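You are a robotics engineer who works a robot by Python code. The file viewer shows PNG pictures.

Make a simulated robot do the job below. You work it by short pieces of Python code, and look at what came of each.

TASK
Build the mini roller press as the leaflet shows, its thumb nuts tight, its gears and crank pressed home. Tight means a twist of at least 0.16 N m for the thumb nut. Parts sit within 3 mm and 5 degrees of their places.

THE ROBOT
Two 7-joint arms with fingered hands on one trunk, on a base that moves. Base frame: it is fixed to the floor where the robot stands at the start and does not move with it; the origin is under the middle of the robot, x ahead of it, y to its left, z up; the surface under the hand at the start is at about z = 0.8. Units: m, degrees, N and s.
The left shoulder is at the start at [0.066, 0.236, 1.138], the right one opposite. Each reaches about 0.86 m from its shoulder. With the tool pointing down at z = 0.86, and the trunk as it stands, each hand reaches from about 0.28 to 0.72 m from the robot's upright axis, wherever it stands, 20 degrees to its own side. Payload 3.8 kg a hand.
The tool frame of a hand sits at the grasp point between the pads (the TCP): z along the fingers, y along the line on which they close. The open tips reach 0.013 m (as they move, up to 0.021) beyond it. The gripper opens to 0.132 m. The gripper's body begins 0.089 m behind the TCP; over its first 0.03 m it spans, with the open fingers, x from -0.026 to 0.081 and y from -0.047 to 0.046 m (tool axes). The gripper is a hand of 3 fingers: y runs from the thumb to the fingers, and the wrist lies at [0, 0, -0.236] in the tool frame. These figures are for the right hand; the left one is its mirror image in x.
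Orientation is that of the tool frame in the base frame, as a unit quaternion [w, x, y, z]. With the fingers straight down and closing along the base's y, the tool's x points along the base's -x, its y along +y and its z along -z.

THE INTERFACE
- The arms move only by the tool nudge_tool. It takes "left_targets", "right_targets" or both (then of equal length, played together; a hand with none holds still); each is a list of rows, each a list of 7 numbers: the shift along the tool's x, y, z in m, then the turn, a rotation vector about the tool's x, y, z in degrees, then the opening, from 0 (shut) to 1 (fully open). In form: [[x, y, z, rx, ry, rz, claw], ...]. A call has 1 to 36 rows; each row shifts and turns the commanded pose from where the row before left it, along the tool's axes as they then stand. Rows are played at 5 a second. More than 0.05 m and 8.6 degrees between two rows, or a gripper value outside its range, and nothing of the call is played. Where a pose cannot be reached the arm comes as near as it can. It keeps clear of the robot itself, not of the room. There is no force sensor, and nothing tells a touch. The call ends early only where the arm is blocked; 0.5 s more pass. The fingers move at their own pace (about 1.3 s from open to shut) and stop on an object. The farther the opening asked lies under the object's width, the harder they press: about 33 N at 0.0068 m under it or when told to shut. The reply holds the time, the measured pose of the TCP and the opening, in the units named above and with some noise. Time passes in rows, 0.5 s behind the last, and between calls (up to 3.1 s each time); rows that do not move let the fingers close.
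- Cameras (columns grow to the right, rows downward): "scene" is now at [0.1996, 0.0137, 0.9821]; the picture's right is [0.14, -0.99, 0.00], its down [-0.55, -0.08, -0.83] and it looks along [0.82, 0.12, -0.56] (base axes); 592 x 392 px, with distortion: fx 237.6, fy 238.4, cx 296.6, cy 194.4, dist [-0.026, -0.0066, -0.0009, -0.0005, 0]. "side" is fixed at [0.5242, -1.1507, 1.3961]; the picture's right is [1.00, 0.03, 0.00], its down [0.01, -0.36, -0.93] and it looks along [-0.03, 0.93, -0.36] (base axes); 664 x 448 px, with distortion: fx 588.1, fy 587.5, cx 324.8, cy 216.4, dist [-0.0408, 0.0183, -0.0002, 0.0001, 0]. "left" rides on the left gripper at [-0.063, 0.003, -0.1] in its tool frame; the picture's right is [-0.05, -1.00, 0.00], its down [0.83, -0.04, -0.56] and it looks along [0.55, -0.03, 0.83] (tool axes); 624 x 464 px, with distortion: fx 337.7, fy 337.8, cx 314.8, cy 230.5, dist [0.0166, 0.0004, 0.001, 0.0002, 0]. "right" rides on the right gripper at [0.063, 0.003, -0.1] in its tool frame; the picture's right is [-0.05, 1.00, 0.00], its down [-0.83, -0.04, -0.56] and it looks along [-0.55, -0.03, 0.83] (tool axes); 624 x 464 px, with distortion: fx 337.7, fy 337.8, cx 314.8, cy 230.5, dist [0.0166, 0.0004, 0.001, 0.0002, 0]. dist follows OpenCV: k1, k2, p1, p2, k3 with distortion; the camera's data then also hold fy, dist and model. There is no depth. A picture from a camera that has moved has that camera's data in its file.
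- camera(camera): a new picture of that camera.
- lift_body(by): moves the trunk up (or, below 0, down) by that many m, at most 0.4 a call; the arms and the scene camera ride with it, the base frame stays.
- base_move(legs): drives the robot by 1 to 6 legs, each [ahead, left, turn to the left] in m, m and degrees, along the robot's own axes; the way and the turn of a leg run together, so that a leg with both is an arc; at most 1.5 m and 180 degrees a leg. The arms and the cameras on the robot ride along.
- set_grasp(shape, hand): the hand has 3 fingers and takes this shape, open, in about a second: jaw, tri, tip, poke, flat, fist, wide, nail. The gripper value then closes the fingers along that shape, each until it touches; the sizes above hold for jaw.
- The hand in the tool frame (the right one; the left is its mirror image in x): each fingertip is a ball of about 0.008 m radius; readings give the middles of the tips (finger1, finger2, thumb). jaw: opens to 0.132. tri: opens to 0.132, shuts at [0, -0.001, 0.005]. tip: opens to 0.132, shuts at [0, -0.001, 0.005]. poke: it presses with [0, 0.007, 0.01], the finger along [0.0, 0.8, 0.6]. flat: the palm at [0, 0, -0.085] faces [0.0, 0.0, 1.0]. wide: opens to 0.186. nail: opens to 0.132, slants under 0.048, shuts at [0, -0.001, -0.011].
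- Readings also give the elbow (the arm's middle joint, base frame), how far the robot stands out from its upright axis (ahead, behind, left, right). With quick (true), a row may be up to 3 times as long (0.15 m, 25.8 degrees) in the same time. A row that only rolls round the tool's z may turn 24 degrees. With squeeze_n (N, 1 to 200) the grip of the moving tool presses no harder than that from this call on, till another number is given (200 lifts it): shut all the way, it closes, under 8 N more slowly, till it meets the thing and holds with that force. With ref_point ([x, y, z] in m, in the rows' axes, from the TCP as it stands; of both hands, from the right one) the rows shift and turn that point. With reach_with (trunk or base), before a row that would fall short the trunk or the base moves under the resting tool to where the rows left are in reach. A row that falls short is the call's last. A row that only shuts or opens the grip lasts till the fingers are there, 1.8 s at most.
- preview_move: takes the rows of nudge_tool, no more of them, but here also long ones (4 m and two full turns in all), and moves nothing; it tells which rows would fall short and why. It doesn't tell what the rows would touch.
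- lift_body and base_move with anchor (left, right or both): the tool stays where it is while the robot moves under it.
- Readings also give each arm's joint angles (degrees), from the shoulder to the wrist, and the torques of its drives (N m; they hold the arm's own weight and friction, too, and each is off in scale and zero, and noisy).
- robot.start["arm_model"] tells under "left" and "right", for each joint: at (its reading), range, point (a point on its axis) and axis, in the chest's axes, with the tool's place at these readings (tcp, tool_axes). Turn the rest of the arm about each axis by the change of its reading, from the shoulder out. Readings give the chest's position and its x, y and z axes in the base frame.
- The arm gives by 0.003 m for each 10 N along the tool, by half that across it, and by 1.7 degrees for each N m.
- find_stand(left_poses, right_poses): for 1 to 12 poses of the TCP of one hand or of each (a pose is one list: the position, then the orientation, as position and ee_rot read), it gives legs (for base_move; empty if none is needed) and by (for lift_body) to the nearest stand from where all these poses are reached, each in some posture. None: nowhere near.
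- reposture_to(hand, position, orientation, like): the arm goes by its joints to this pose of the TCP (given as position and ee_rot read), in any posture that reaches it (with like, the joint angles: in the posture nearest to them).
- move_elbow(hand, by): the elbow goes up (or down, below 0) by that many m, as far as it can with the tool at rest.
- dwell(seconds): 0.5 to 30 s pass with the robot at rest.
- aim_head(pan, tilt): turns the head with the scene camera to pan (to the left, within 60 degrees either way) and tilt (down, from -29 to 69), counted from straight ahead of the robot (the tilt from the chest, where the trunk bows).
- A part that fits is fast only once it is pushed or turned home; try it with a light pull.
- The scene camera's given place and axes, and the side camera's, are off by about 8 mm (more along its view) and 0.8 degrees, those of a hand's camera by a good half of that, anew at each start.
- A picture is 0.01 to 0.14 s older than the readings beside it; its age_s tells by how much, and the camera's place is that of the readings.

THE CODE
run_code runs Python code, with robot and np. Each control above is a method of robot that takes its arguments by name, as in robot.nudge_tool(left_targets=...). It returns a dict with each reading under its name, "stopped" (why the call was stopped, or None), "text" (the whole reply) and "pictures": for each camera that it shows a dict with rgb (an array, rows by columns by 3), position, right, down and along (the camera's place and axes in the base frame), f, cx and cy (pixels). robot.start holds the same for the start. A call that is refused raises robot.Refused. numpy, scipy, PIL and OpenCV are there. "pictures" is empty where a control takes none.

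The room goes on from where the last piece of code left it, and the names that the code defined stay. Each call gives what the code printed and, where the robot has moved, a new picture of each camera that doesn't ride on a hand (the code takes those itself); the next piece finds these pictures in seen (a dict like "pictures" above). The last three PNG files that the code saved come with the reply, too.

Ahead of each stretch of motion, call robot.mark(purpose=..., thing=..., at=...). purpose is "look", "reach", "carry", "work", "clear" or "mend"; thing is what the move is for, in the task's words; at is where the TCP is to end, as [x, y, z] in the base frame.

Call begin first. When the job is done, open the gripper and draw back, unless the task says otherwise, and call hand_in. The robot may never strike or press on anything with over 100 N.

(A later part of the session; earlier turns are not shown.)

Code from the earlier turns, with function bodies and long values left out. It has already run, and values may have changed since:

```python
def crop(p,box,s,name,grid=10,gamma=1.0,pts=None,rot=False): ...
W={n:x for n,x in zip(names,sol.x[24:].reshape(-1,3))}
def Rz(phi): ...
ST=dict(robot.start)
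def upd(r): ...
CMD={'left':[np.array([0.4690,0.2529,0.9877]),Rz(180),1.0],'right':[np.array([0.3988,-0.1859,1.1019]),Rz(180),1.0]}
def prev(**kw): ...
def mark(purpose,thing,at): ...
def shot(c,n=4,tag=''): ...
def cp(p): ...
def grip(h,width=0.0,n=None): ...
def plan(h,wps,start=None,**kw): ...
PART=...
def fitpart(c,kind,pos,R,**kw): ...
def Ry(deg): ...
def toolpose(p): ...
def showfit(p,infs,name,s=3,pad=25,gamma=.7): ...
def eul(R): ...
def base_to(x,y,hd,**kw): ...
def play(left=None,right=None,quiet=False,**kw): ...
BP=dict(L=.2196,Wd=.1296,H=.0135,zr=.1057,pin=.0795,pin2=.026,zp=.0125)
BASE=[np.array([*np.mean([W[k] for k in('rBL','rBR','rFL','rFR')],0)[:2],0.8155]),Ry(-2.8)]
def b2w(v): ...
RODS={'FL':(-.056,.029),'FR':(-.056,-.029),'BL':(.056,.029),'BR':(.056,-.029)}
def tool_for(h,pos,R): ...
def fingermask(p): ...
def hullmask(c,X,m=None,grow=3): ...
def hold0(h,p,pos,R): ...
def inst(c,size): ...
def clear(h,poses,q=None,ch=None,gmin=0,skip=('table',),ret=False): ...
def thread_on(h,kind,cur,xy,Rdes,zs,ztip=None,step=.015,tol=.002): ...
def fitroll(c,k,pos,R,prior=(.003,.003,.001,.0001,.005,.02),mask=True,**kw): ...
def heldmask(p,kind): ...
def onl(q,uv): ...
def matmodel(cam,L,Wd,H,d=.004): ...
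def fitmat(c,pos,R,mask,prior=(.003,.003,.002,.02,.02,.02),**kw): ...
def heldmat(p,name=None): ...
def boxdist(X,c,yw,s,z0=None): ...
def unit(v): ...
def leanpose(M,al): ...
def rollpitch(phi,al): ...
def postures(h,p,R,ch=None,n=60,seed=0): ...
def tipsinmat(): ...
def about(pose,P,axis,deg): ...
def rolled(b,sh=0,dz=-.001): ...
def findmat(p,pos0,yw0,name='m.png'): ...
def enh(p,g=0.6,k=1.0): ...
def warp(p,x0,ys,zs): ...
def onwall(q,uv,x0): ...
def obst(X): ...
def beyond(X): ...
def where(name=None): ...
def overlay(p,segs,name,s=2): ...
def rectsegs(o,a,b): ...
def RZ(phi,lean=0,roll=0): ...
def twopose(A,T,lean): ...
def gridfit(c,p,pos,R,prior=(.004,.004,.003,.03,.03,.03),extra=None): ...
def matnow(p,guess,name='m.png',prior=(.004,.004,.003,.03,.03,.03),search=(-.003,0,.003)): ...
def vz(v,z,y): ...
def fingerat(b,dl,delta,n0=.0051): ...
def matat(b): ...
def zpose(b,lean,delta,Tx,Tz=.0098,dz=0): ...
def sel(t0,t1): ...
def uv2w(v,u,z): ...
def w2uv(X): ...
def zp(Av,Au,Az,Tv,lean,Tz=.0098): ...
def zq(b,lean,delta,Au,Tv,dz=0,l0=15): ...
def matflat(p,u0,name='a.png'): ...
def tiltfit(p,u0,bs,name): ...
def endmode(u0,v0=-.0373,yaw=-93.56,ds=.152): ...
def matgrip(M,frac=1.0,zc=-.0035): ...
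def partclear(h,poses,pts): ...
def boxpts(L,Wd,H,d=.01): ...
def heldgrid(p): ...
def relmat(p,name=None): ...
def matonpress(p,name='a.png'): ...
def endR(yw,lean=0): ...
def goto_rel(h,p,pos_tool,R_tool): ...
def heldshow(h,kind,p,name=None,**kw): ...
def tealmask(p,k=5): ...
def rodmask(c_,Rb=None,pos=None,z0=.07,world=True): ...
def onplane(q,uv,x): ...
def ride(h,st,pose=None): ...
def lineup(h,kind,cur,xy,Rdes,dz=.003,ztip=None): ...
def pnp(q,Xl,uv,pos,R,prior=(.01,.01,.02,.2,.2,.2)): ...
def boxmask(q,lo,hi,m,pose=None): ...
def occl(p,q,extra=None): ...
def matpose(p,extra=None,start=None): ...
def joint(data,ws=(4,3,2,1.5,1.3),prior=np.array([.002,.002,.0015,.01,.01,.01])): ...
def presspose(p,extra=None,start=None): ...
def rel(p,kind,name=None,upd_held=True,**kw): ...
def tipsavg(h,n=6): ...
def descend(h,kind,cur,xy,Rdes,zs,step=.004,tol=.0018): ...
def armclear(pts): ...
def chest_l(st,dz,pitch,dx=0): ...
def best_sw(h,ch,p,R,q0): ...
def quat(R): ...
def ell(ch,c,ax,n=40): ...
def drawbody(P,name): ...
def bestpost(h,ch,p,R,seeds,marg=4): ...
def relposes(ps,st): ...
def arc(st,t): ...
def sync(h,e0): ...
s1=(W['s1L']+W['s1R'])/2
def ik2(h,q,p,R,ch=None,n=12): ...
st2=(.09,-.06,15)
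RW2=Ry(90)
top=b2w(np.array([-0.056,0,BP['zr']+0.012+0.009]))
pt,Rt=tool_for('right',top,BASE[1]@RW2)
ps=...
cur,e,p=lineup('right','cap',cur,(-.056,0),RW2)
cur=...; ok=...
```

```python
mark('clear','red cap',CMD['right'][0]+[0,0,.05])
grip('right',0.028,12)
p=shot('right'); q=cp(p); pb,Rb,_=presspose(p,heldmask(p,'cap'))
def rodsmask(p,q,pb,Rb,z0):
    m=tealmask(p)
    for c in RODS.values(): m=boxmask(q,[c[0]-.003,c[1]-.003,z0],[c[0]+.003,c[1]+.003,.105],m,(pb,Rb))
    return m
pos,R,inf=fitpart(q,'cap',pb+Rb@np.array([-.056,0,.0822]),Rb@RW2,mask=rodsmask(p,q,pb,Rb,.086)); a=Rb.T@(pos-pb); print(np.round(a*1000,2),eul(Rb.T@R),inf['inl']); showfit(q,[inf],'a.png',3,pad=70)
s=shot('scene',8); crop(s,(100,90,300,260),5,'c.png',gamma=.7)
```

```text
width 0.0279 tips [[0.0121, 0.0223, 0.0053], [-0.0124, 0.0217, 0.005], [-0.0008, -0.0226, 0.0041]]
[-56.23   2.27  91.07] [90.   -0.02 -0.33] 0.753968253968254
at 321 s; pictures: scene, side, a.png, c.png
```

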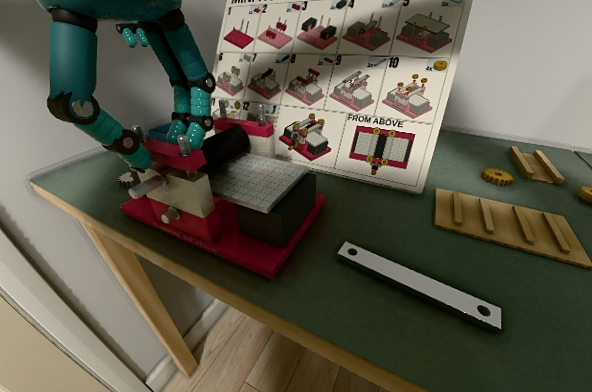

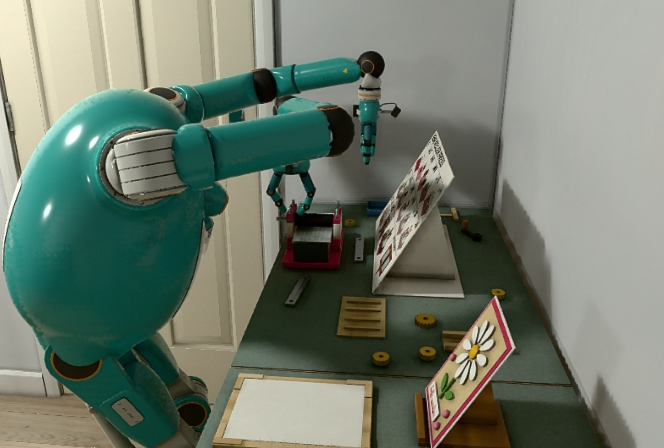

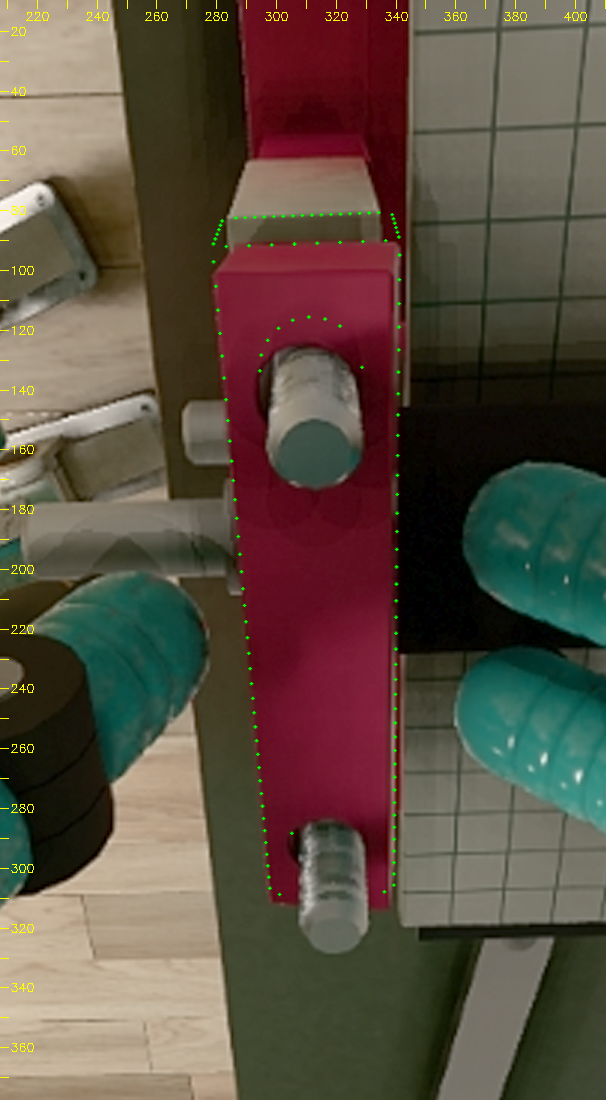

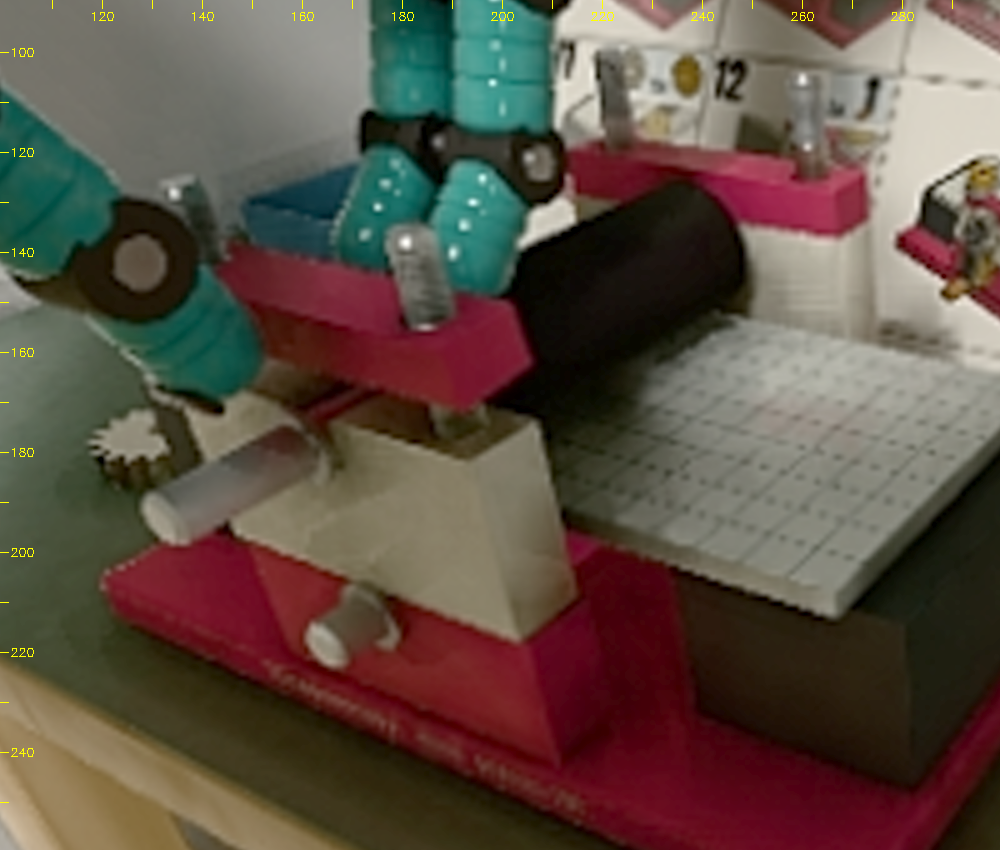

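```python
pos,R,inf=fitpart(q,'cap',pb+Rb@np.array([-.0558,0,.0925]),Rb@RW2,mask=rodsmask(p,q,pb,Rb,.094)); a=Rb.T@(pos-pb); print('cap',np.round(a*1000,2),eul(Rb.T@R),inf['inl'])
m=hullmask(q,pos+boxpts(.0796,.016,.012)@R.T,fingermask(p))
pr,Rr,i2=fitroll(q,'black',pb+Rb@[-.0015,0,.0646],Rb,mask=m); print('roller',np.round(Rb.T@(pr-pb)*1000,2),eul(Rb.T@Rr),i2['inl'],i2['sd'][:3]*1000)
pw,Rw,i3=fitpart(q,'white',pb+Rb@np.array([-.0564,0,.0702]),Rb@RW2,mask=m,prior=(.001,.001,.0002,.003,.003,.01)); print('white',np.round(Rb.T@(pw-pb)*1000,2),eul(Rb.T@Rw),i3['inl'])
showfit(q,[inf,i2,i3],'a.png',3,pad=30)
crop(p,(300,120,400,250),8,'b.png',gamma=.45)
```

```text
cap [-56.26  -0.08  91.98] [90.05 -0.71 -3.25] 0.890625
roller [-1.49  0.51 64.6 ] [-0.32 -0.    0.  ] 0.7678571428571429 [0.7012 0.3577 0.7395]
white [-56.6    0.56  70.16] [90.02  0.03  0.01] 0.984375
at 321 s; pictures: a.png, b.png
```

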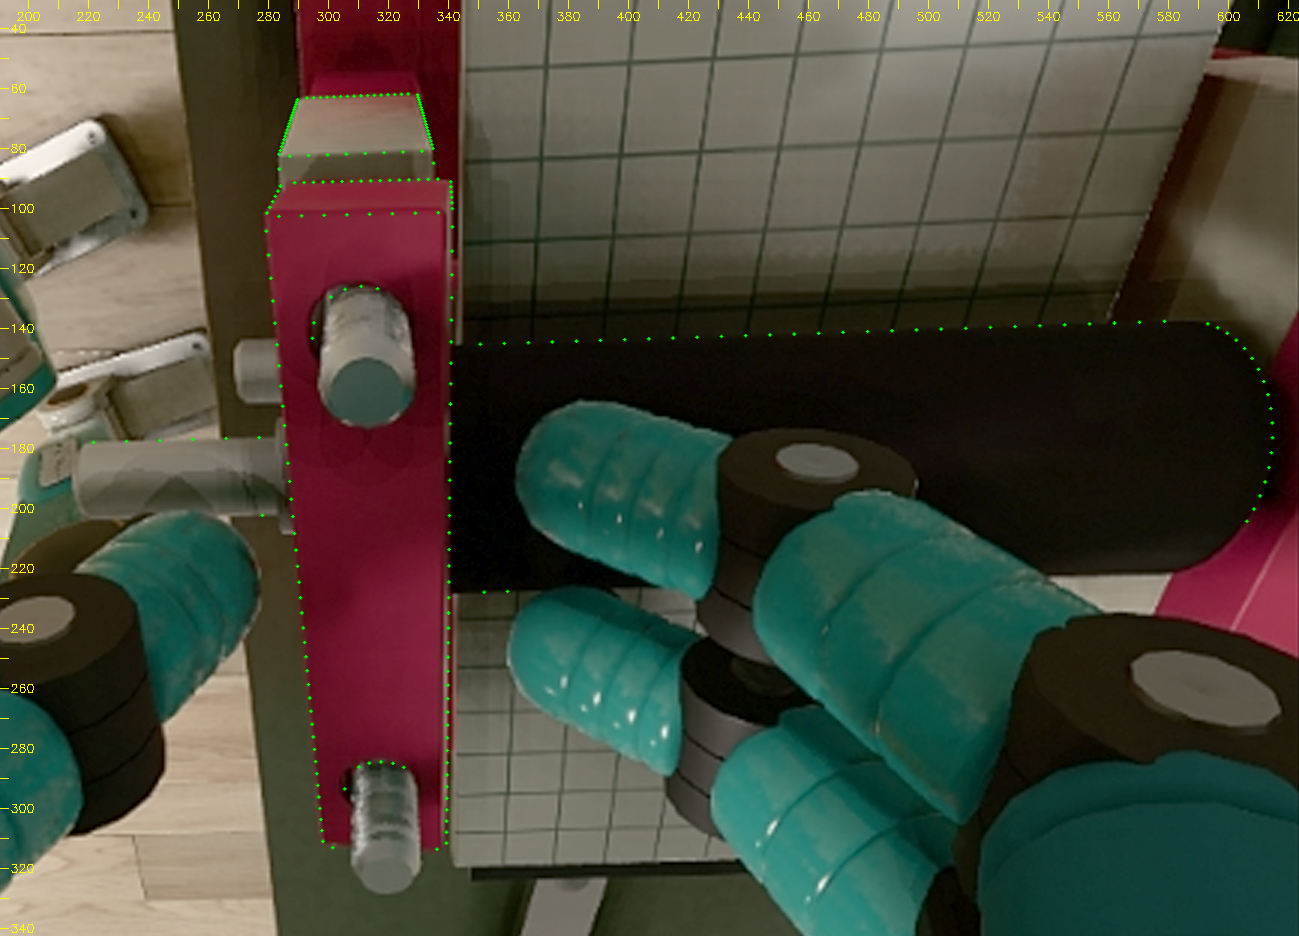

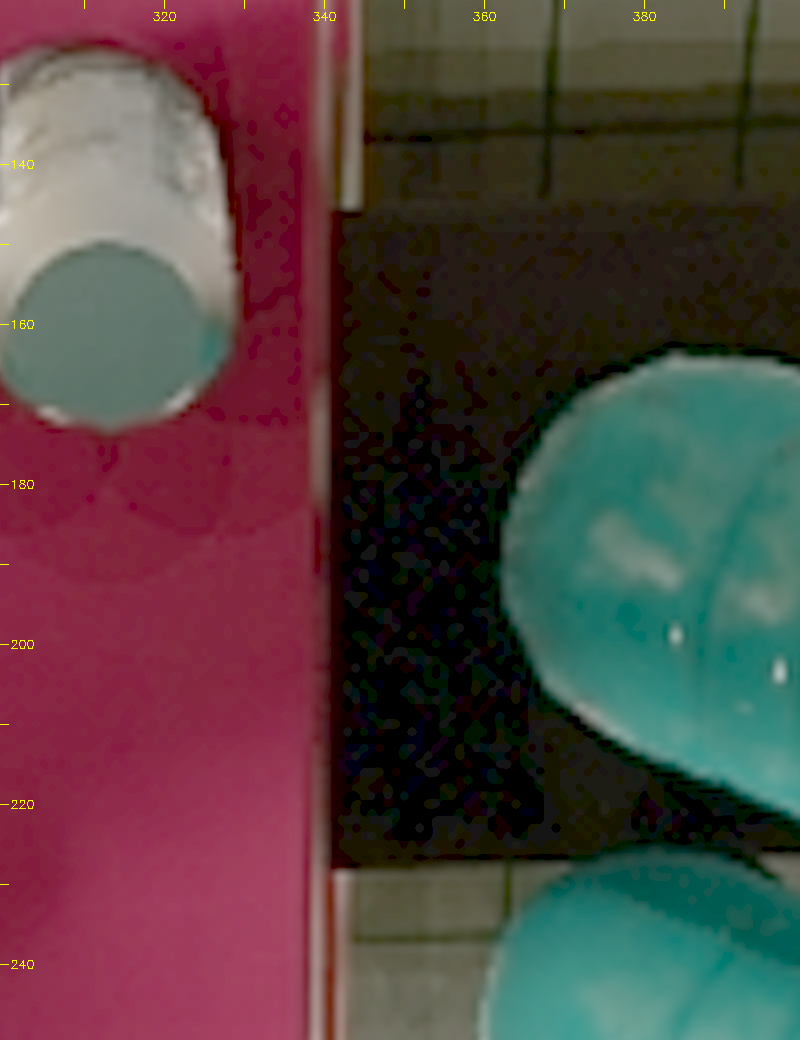

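```python
pt_,Rt_=toolpose(p); T=np.array(ST['right_fingertips']); print('tips in press',np.round((pt_+T@Rt_.T-pb)@Rb*1000,1))
mark('mend','black roller',CMD['right'][0]+[.003,0,-.006])
c0,Rc,g=CMD['right']; c0=c0.copy(); ex=BASE[1][:,0]
ps=[(c0+[0,0,-.004],Rc,g),(c0+[0,0,-.0065],Rc,g),(c0+[0,0,-.0065]+ex*.002,Rc,g),(c0+[0,0,-.0065]+ex*.004,Rc,g)]
play(right=ps)
p=shot('right'); q=cp(p); m=boxmask(q,[-.064,-.04,.07],[-.048,.04,.093],fingermask(p)); pb,Rb,_=presspose(p,m)
pr,Rr,i2=fitroll(q,'black',pb+Rb@[-.0005,0,.0646],Rb,mask=m); print('roller',np.round(Rb.T@(pr-pb)*1000,2),eul(Rb.T@Rr),i2['inl'])
res=[fitpart(q,'cap',pb+Rb@np.array([-.056,0,z]),Rb@RW2,mask=rodsmask(p,q,pb,Rb,z+.003)) for z in(.082,.092)]; pos,R,inf=max(res,key=lambda t:t[2]['inl']); print('cap',np.round(Rb.T@(pos-pb)*1000,2),eul(Rb.T@R),inf['inl'])
pt_,Rt_=toolpose(p); T=np.array(ST['right_fingertips']); print('tips in press',np.round((pt_+T@Rt_.T-pb)@Rb*1000,1))
showfit(q,[inf,i2],'a.png',3,pad=30)
```

```text
tips in press [[-32.7  12.   87.4]
 [-32.9 -12.5  87.8]
 [-77.4  -1.5  88.3]]
right t 322.0 pos [0.3985 0.1823 0.9077] err mm [-1.6  4.4  6.8] rot err [ 0.14 -0.25  0.26] w 0.0272 q [115.3, 13.3, -77.2, 88.8, 92.8, -86.7, 117.1] elb [0.4944, -0.1006, 1.1585] tq [10.19, 6.12, 1.99, 0.26, -0.3, 0.02, 0.09]
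roller [-1.38  0.97 64.7 ] [-0.22  0.01 -0.  ] 0.75
cap [-56.08   0.27  92.61] [90.1  -1.25 -2.05] 0.8473282442748091
tips in press [[-32.6  12.9  86.9]
 [-31.8 -10.8  88. ]
 [-74.7  -0.8  86.9]]
at 322 s; pictures: scene, side, a.png
```

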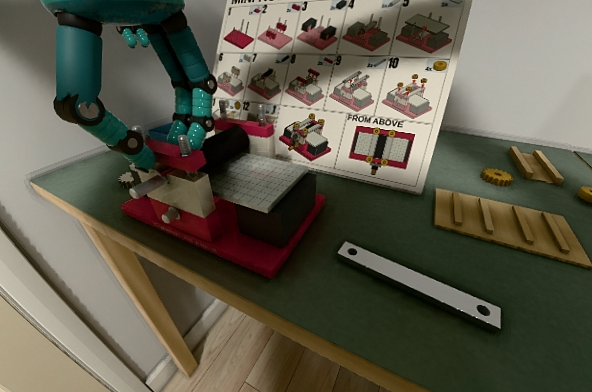

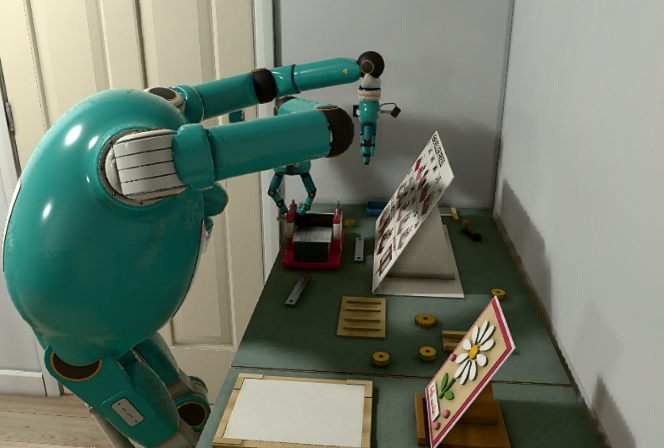

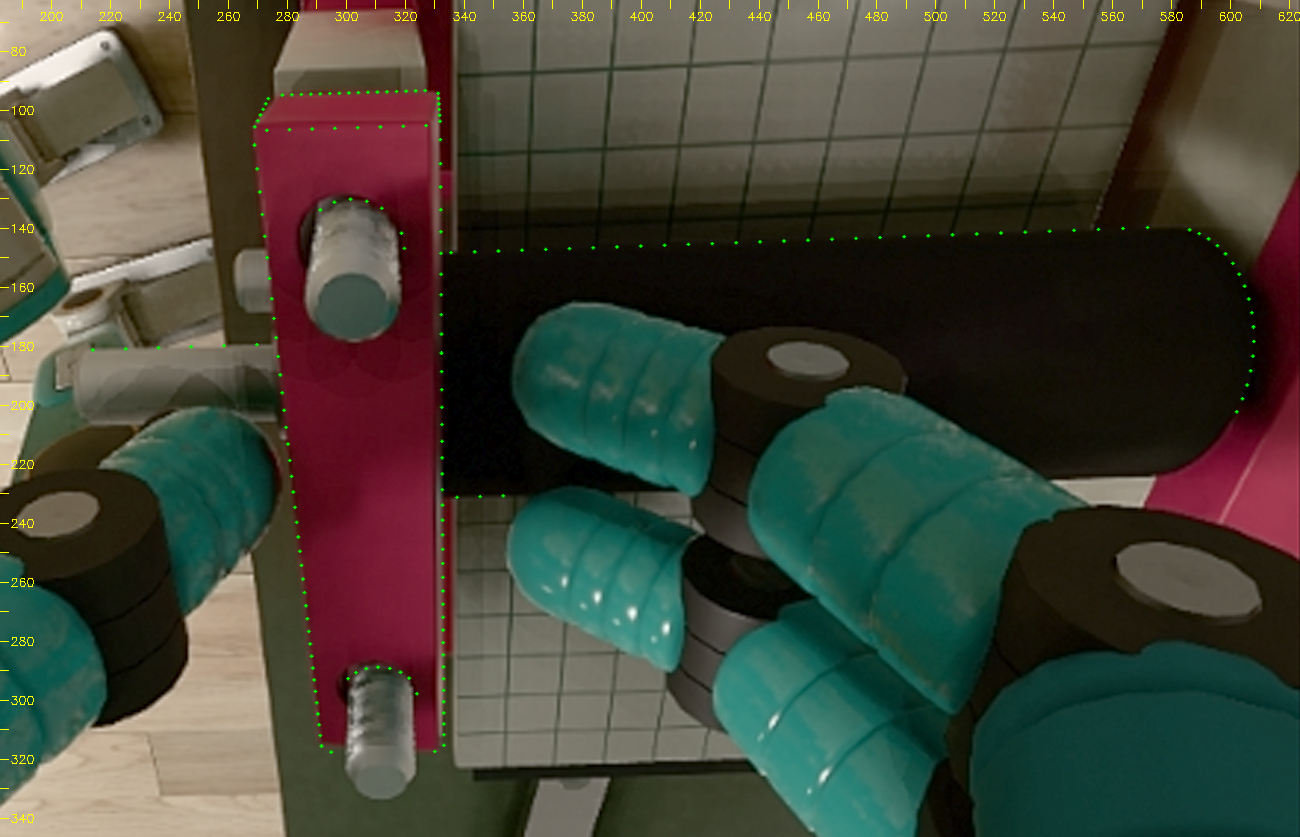

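```python
c0,Rc,g=CMD['right']; c0=c0.copy()
play(right=[(c0+[0,0,.0015],Rc,.034/.132),(c0+[0,0,.003],Rc,.034/.132),(c0+[0,0,.003],Rc,.040/.132),(c0+[0,0,.003],Rc,.040/.132)])
def capcheck():
    p=shot('right'); q=cp(p); m=boxmask(q,[-.064,-.04,.07],[-.048,.04,.093],fingermask(p)); pb,Rb,_=presspose(p,m)
    pr,Rr,i2=fitroll(q,'black',pb+Rb@[-.0005,0,.0646],Rb,mask=m); print('base',pb,'roller',np.round(Rb.T@(pr-pb)*1000,2),eul(Rb.T@Rr),i2['inl'])
    res=[fitpart(q,'cap',pb+Rb@np.array([-.056,0,z]),Rb@RW2,mask=rodsmask(p,q,pb,Rb,z+.003)) for z in(.082,.092)]; pos,R,inf=max(res,key=lambda t:t[2]['inl']); print('cap',np.round(Rb.T@(pos-pb)*1000,2),eul(Rb.T@R),inf['inl'])
    pt_,Rt_=toolpose(p); T=np.array(ST['right_fingertips']); print('tips in press',np.round((pt_+T@Rt_.T-pb)@Rb*1000,1).tolist())
    showfit(q,[inf,i2],'a.png',3,pad=30); return p
p=capcheck()
```

```text
right t 326.9 pos [0.3974 0.182  0.9091] err mm [-2.7  4.1  5.2] rot err [ 0.14 -0.25  0.34] w 0.0429 q [115.4, 13.4, -77.1, 88.9, 93.0, -86.9, 117.0] elb [0.4944, -0.1006, 1.1585] tq [11.56, 7.01, 3.0, -0.75, -0.5, -0.07, 0.08]
base [0.451  0.1799 0.818 ] roller [-0.8   1.99 66.2 ] [ 0.18 -0.22  0.01] 0.6025641025641025
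cap [-55.38   0.44  82.28] [90.26 -0.74 -0.82] 0.7925925925925926
tips in press [[-21.4, 12.5, 87.6], [-19.4, -11.6, 86.8], [-81.5, -0.4, 87.7]]
at 327 s; pictures: scene, side, a.png
```

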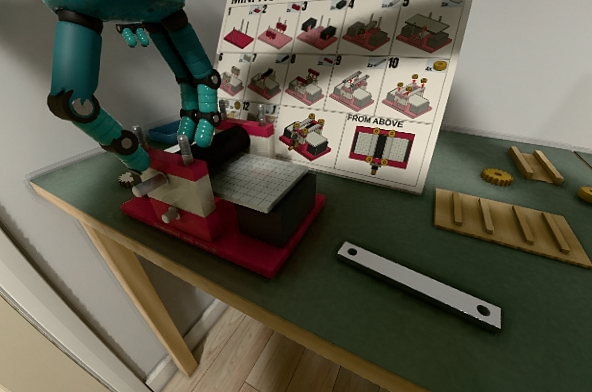

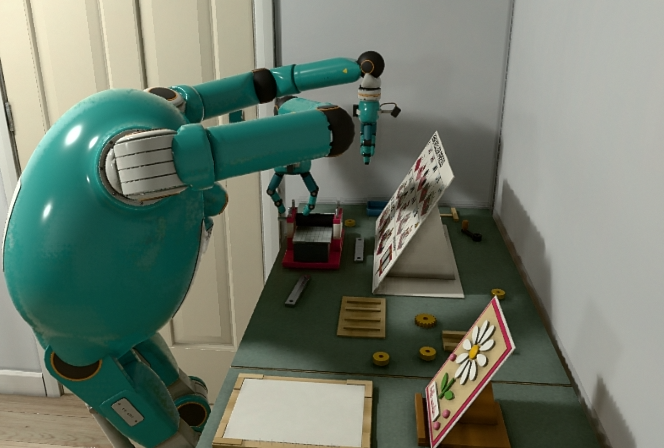

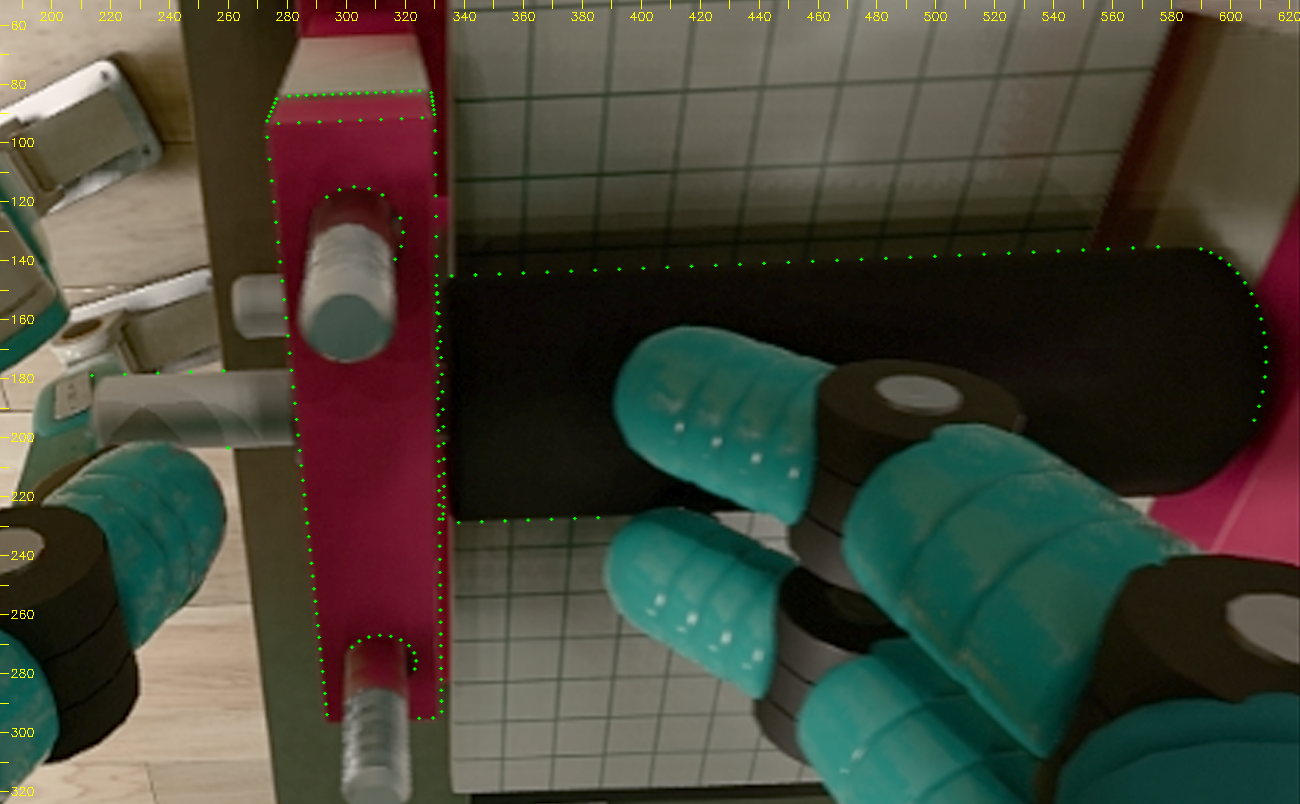

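```python
inst((-0.056,0,0.0762),(0.016,0.0796,0.012))
c0=CMD['right'][0].copy(); d=W['s1L']-W['s1R']; sy=np.degrees(np.arctan2(d[1],d[0])); print(s1,sy)
ps=plan('right',[(c0+[0,0,.05],None,None),(s1+[0,.06,.115],Rz(sy),None),(s1+[0.001,-.003,.06],Rz(sy),None)],step=.04,blend=.025)
clear('right',ps)
mark('reach','grey strap',s1)
play(right=ps)
r=upd(robot.set_grasp(shape='nail',hand='right')); CMD['right'][2]=1.0; print(r['text'][:1500])
p=shot('right'); q=cp(p)
pos,R,inf=fitpart(q,'strap',s1,Ry(sy),mask=tealmask(p),prior=(.004,.004,.002,.003,.003,.05)); print(pos,eul(R),inf['inl']); showfit(q,[inf],'a.png',2,pad=200)
```

```text
[ 0.4258 -0.0417  0.8083] 79.1271226876158
right n 10 ikerr 0.0002 q end [101.  51. -79. 132.  86. -83. 129.] elbow [ 0.539 -0.32   1.142] {'hand-rods': (15, 2)}
right t 329.7 pos [ 0.4246 -0.041   0.8702] err mm [-2.2  3.7  1.9] rot err [ 0.03  0.32 -0.  ] w 0.04 q [100.6, 50.6, -79.1, 131.2, 85.8, -83.2, 128.8] elb [0.5401, -0.3151, 1.1393] tq [11.92, 4.57, 4.32, 1.01, -0.16, -0.01, 0.12]
time: 330.6
left_position: [0.5822, 0.3857, 0.9902]
left_ee_rot: [-0.006, 0.025, 1.0, 0.008]
left_width: 0.0656
left_shape: jaw
left_fingertips: [[-0.012, 0.0411, 0.0046], [0.0127, 0.041, 0.0054], [0.0003, -0.042, 0.0043]]
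left_joint angles: [99.1, 63.0, -60.0, 72.0, -90.3, 102.3, -76.9]
left_joint torques: [15.37, 7.22, 6.54, 0.4, -0.08, 0.06, -0.23]
left_elbow: [0.298, 0.4369, 1.1647]
right_position: [0.4247, -0.0405, 0.8706]
right_ee_rot: [-0.002, 0.771, 0.637, -0.002]
right_width: 0.1313
right_shape: nail
right_fingertips: [[0.0118, 0.073, 0.0063], [-0.0122, 0.0716, 0.006], [0.0008, -0.072, 0.0056]]
right_joint angles: [100.7, 50.5, -79.1, 131.1, 85.9, -83.3, 128.8]
right_joint torques: [11.58, 4.87, 4.09, 1.41, -0.28, 0.03, 0.07]
right_elbow: [0.5391, -0.317, 1.1411]
trunk travel left (down, up): [-0.427, 0.054]
robot x, y, heading: [0.0905, -0.0623, 15.3]
stands out: [0.679, 0.28, 0.493, 0.427]
chest position: [0.1116, -0.0565, 1.1312]
chest axes: [[0.909, 0.2501, -0.3335], [-0.2653, 0.9642, 0.0], [0.3215, 0.0885, 0.9428]]
head pan, tilt: [8.1, 33.8]
[ 0.4266 -0.0414  0.8089] [78.99  0.03  0.  ] 0.9064327485380117
at 331 s; pictures: scene, side, a.png
```

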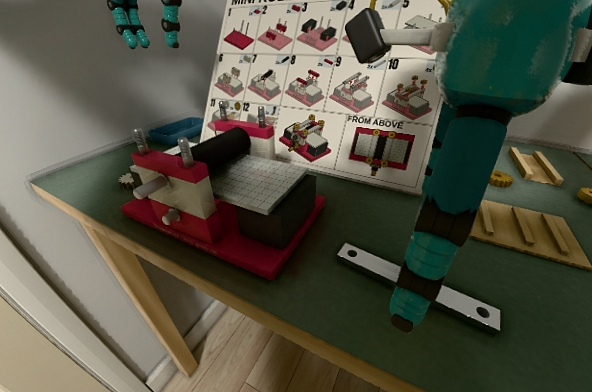

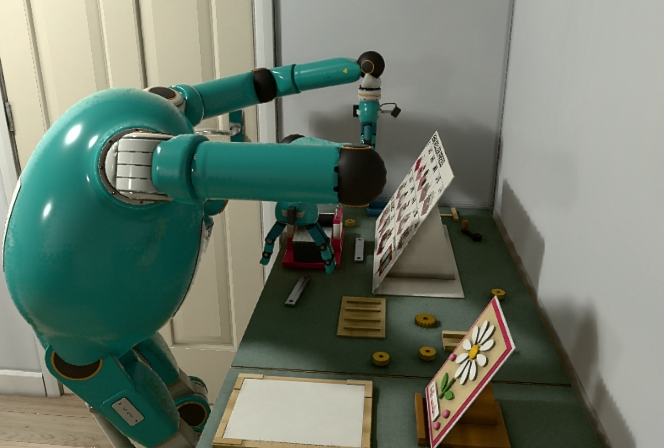

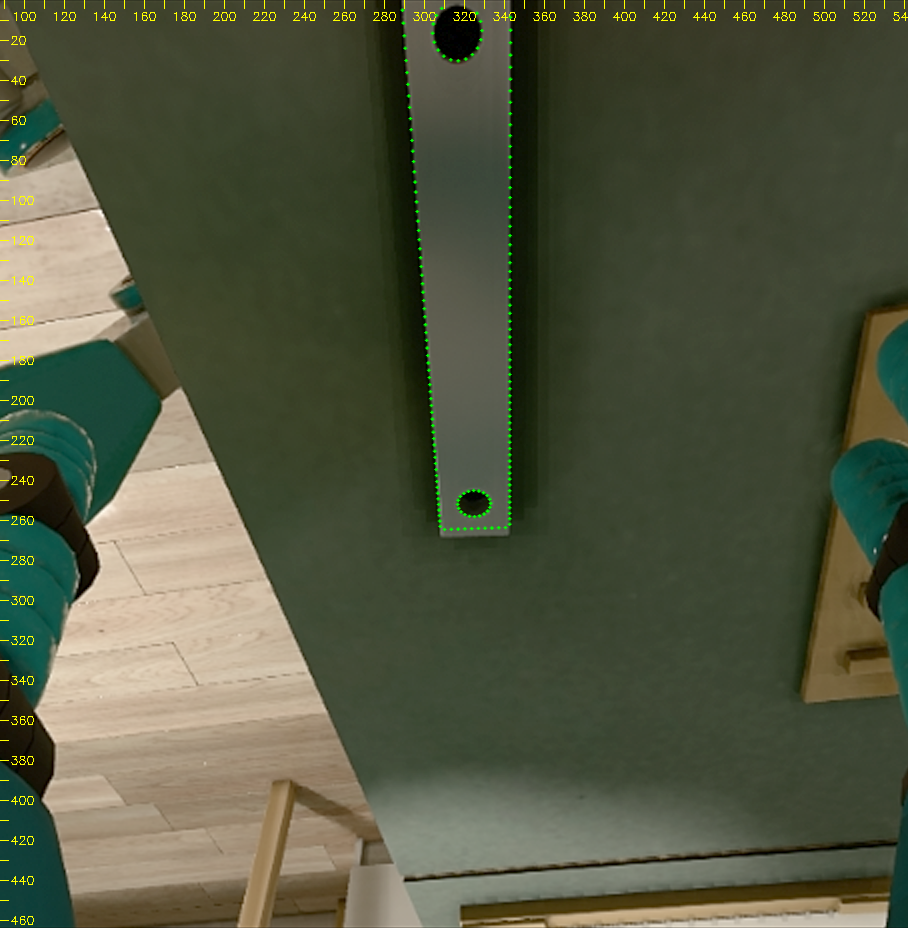

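```python
PART['strap']['L']=.136
pos,R,inf=fitpart(q,'strap',pos,R,mask=tealmask(p),prior=(.004,.004,.002,.003,.003,.05)); print(pos,eul(R),inf['inl'])
Rt=Rz(eul(R)[0]); pc,Rc=goto_rel('right',p,np.array([pos[0],pos[1],pos[2]+.022])+Rt@[0,0.0005,0],Rt)
ps=plan('right',[(pc,Rc,None)],step=.01); ps=[(a,b,.031/.132) for a,b,_ in ps]
play(right=ps); print(ST['right_fingertips'])
p=shot('right'); q=cp(p)
pos,R,inf=fitpart(q,'strap',pos,R,mask=tealmask(p),prior=(.003,.003,.002,.003,.003,.05)); print(pos,eul(R),inf['inl']); showfit(q,[inf],'a.png',2,pad=200)
s=shot('scene',8); crop(s,(330,170,520,350),5,'c.png',gamma=.7)
s2_=shot('side',8); crop(s2_,(250,190,360,320),7,'b.png',gamma=.7)
```

```text
[ 0.4266 -0.0413  0.8088] [78.99  0.06 -0.  ] 0.9655172413793104
right t 332.2 pos [ 0.4285 -0.041   0.8305] err mm [-0.1  3.4  1.4] rot err [0.04 0.01 0.31] w 0.0479 q [96.5, 48.8, -82.5, 129.5, 78.9, -81.4, 128.5] elb [0.5369, -0.3143, 1.1166] tq [11.59, 5.82, 4.46, 1.98, -0.22, 0.14, 0.05]
[[0.0119, 0.0249, -0.0107], [-0.0114, 0.0268, -0.0103], [0.0001, -0.0358, -0.0072]]
[ 0.4266 -0.0423  0.8083] [79.01  0.02  0.  ] 0.9217877094972067
at 332 s; pictures: scene, side, a.png, c.png, b.png
```

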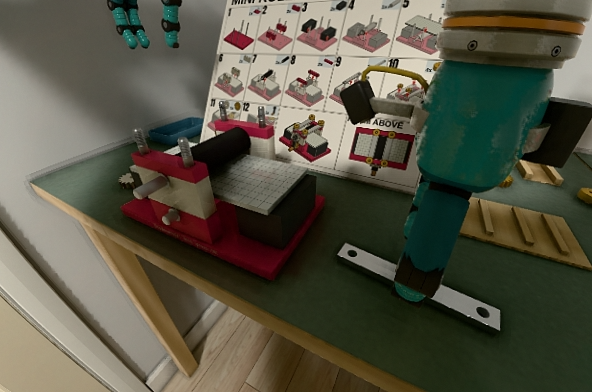

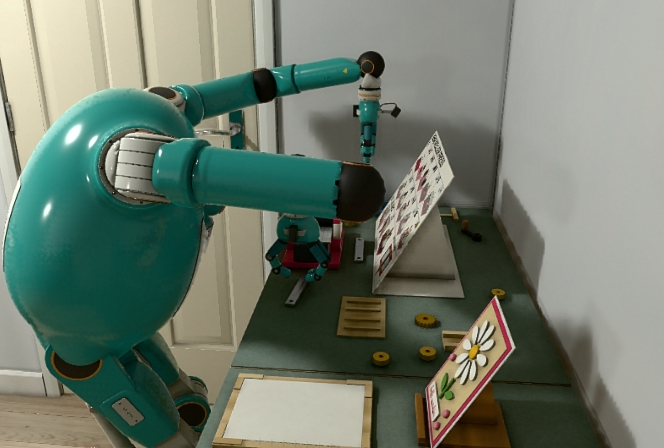

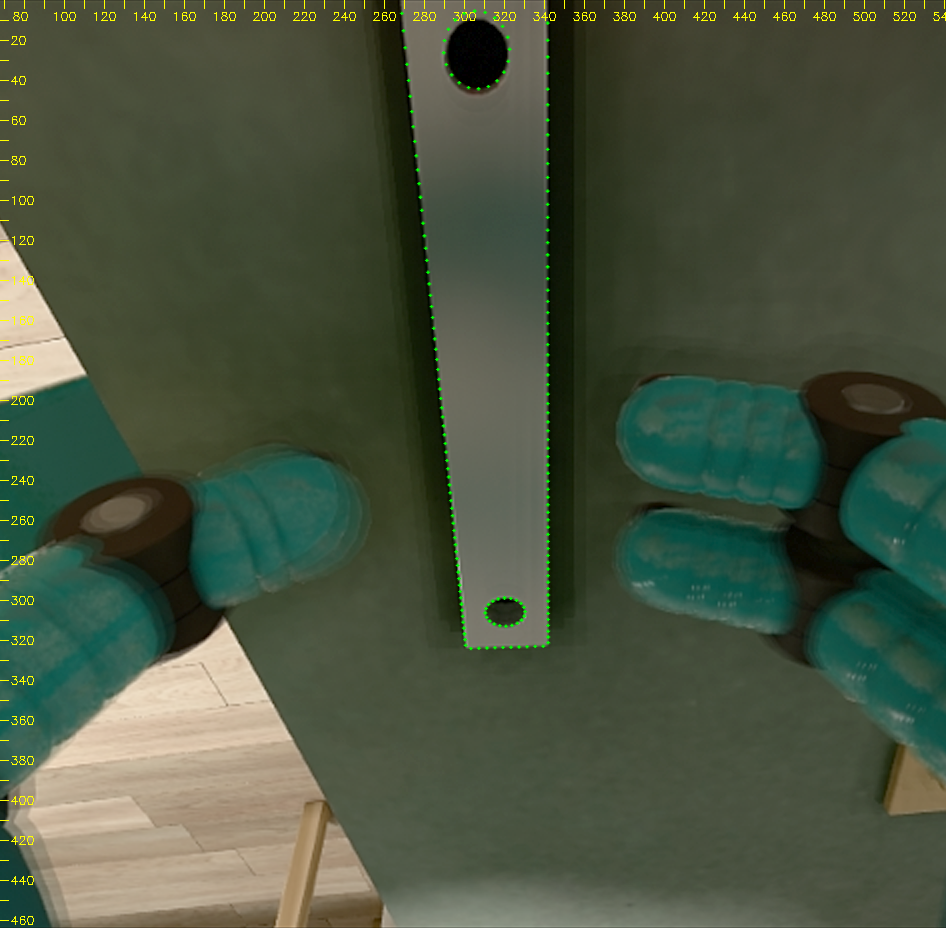

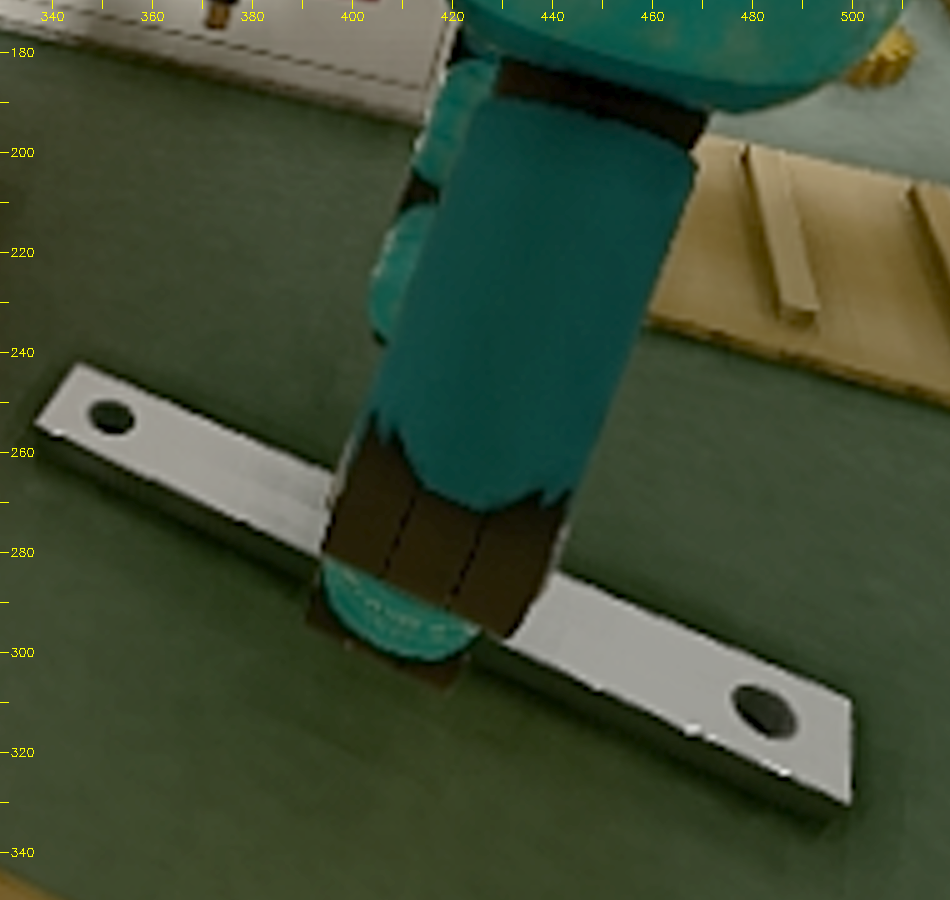

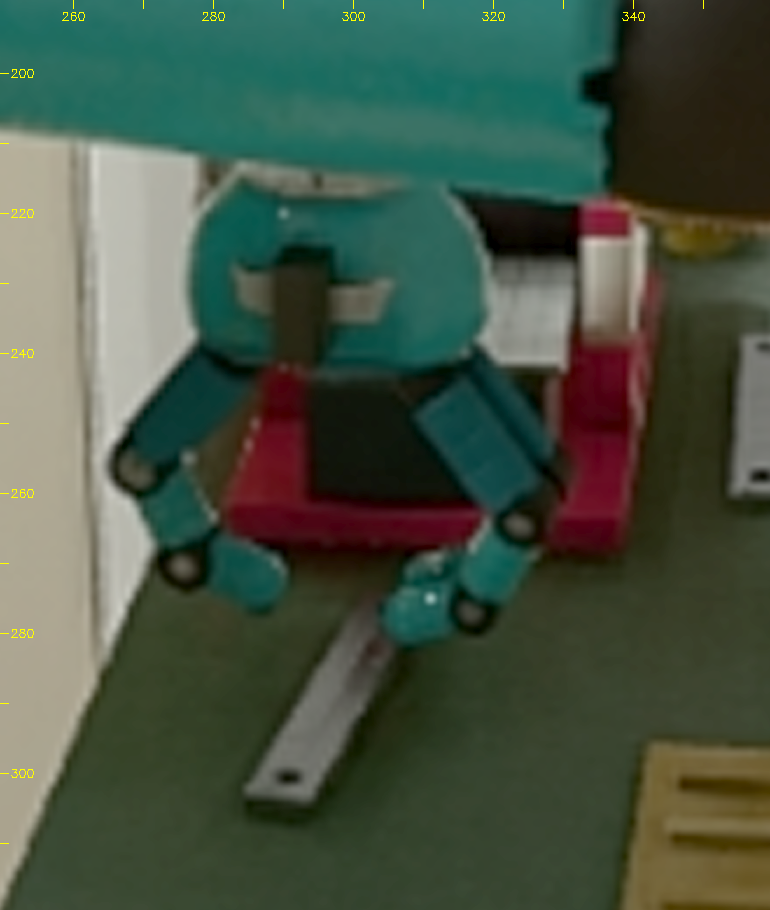

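```python
p=shot('right'); q=cp(p)
pos,R,inf=fitpart(q,'strap',pos,R,mask=tealmask(p),prior=(.003,.003,.002,.003,.003,.05)); print(pos,eul(R),inf['inl'])
Rt=Rz(eul(R)[0]); pc,Rc=goto_rel('right',p,np.array([pos[0],pos[1],pos[2]-.008+.0115-.011])+Rt@[0,0.0005,0],Rt)
play(right=plan('right',[(pc,Rc,None)],step=.009)); print(ST['right_fingertips'])
p2=shot('right'); hold0('right',p2,pos,R); heldshow('right','strap',p2,'a.png',mask=tealmask(p2))
s=shot('scene',8); crop(s,(340,230,500,360),6,'c.png',gamma=.6)
s2_=shot('side',8); crop(s2_,(260,240,340,320),10,'b.png',gamma=.6)
```

```text
[ 0.4265 -0.0432  0.8077] [79.01 -0.1   0.01] 0.9666666666666667
right t 334.0 pos [ 0.4263 -0.041   0.7994] err mm [-1.   4.1 -0.2] rot err [0.24 0.01 0.14] w 0.0309 q [93.3, 47.3, -84.8, 127.8, 74.3, -80.0, 128.9] elb [0.5361, -0.3154, 1.0946] tq [11.2, 5.05, 4.26, 2.63, -0.3, 0.15, 0.11]
[[0.0126, 0.0229, -0.011], [-0.0117, 0.0229, -0.0112], [0.0003, -0.0252, -0.0116]]
held [-1.22 -0.71 -7.59] world [79.21 -0.12  0.06] inl 0.97 tips in part [[13.7, -23.7, 3.5], [-10.6, -23.5, 3.6], [1.6, 24.5, 4.0]]
at 334 s; pictures: scene, side, a.png, c.png, b.png
```

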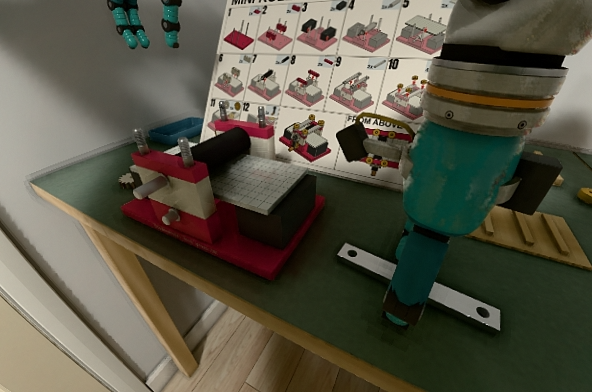

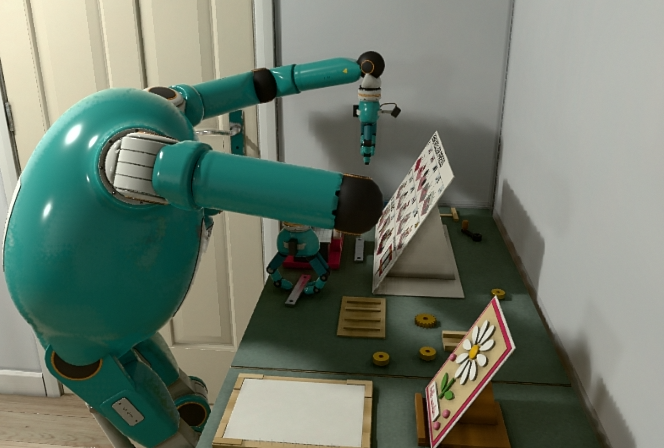

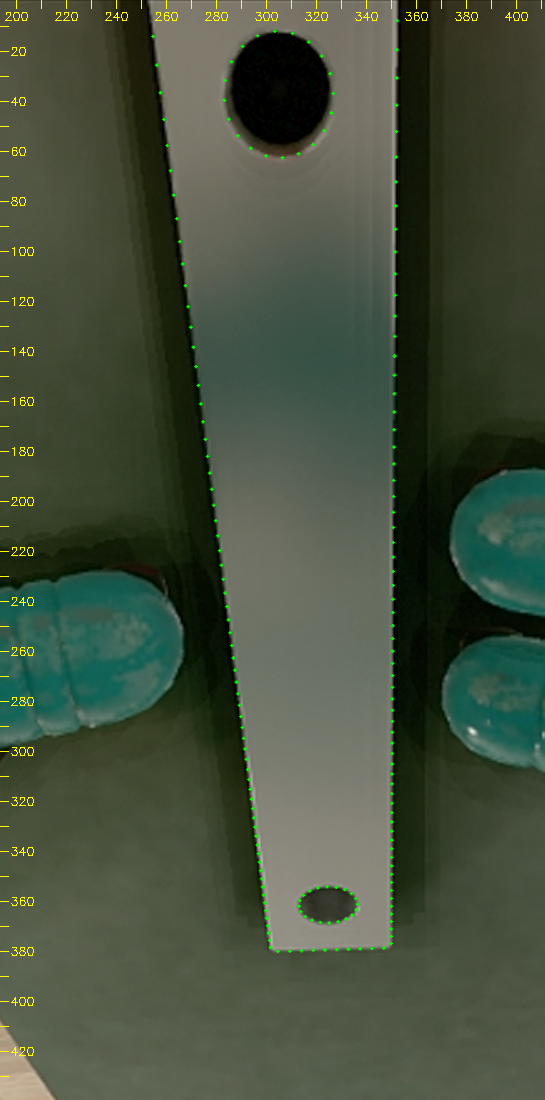

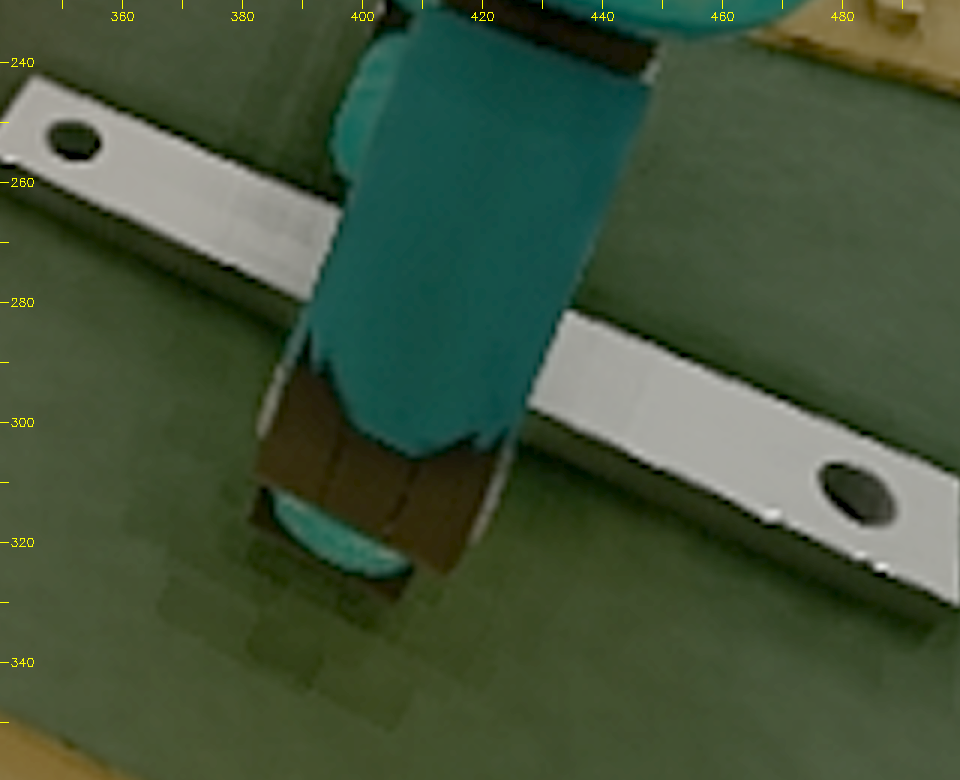

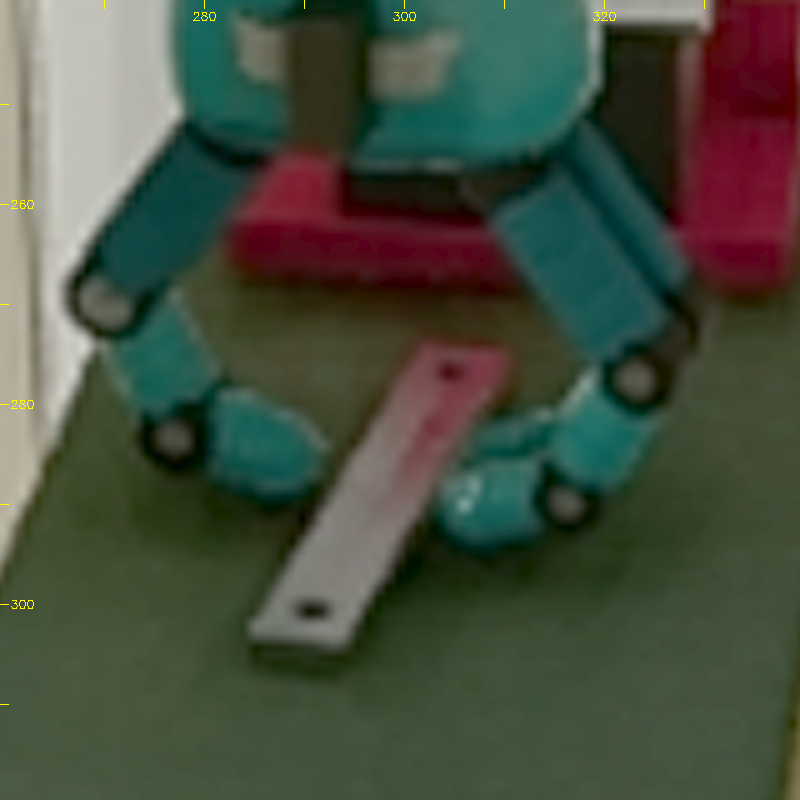

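```python
c0,Rc,g=CMD['right']
play(right=[(c0+[0,0,-.0013],Rc,g),(c0+[0,0,-.0026],Rc,g)]); print(ST['right_fingertips'])
p2=shot('right'); heldshow('right','strap',p2,'a.png',mask=tealmask(p2))
```

```text
right t 334.7 pos [ 0.4265 -0.0402  0.7985] err mm [-0.8  4.9  1.5] rot err [0.24 0.01 0.14] w 0.0309 q [93.1, 47.2, -85.0, 127.7, 73.9, -79.9, 128.9] elb [0.5357, -0.3131, 1.0954] tq [10.87, 4.55, 4.28, 2.81, -0.31, 0.08, 0.14]
[[0.0126, 0.0229, -0.011], [-0.0117, 0.0229, -0.0112], [0.0003, -0.0252, -0.0116]]
held [-1.09 -0.65 -9.8 ] world [79.1  -0.02 -0.  ] inl 0.98 tips in part [[13.6, -23.6, 1.3], [-10.7, -23.5, 1.4], [1.5, 24.6, 1.8]]
at 335 s; pictures: scene, side, a.png
```

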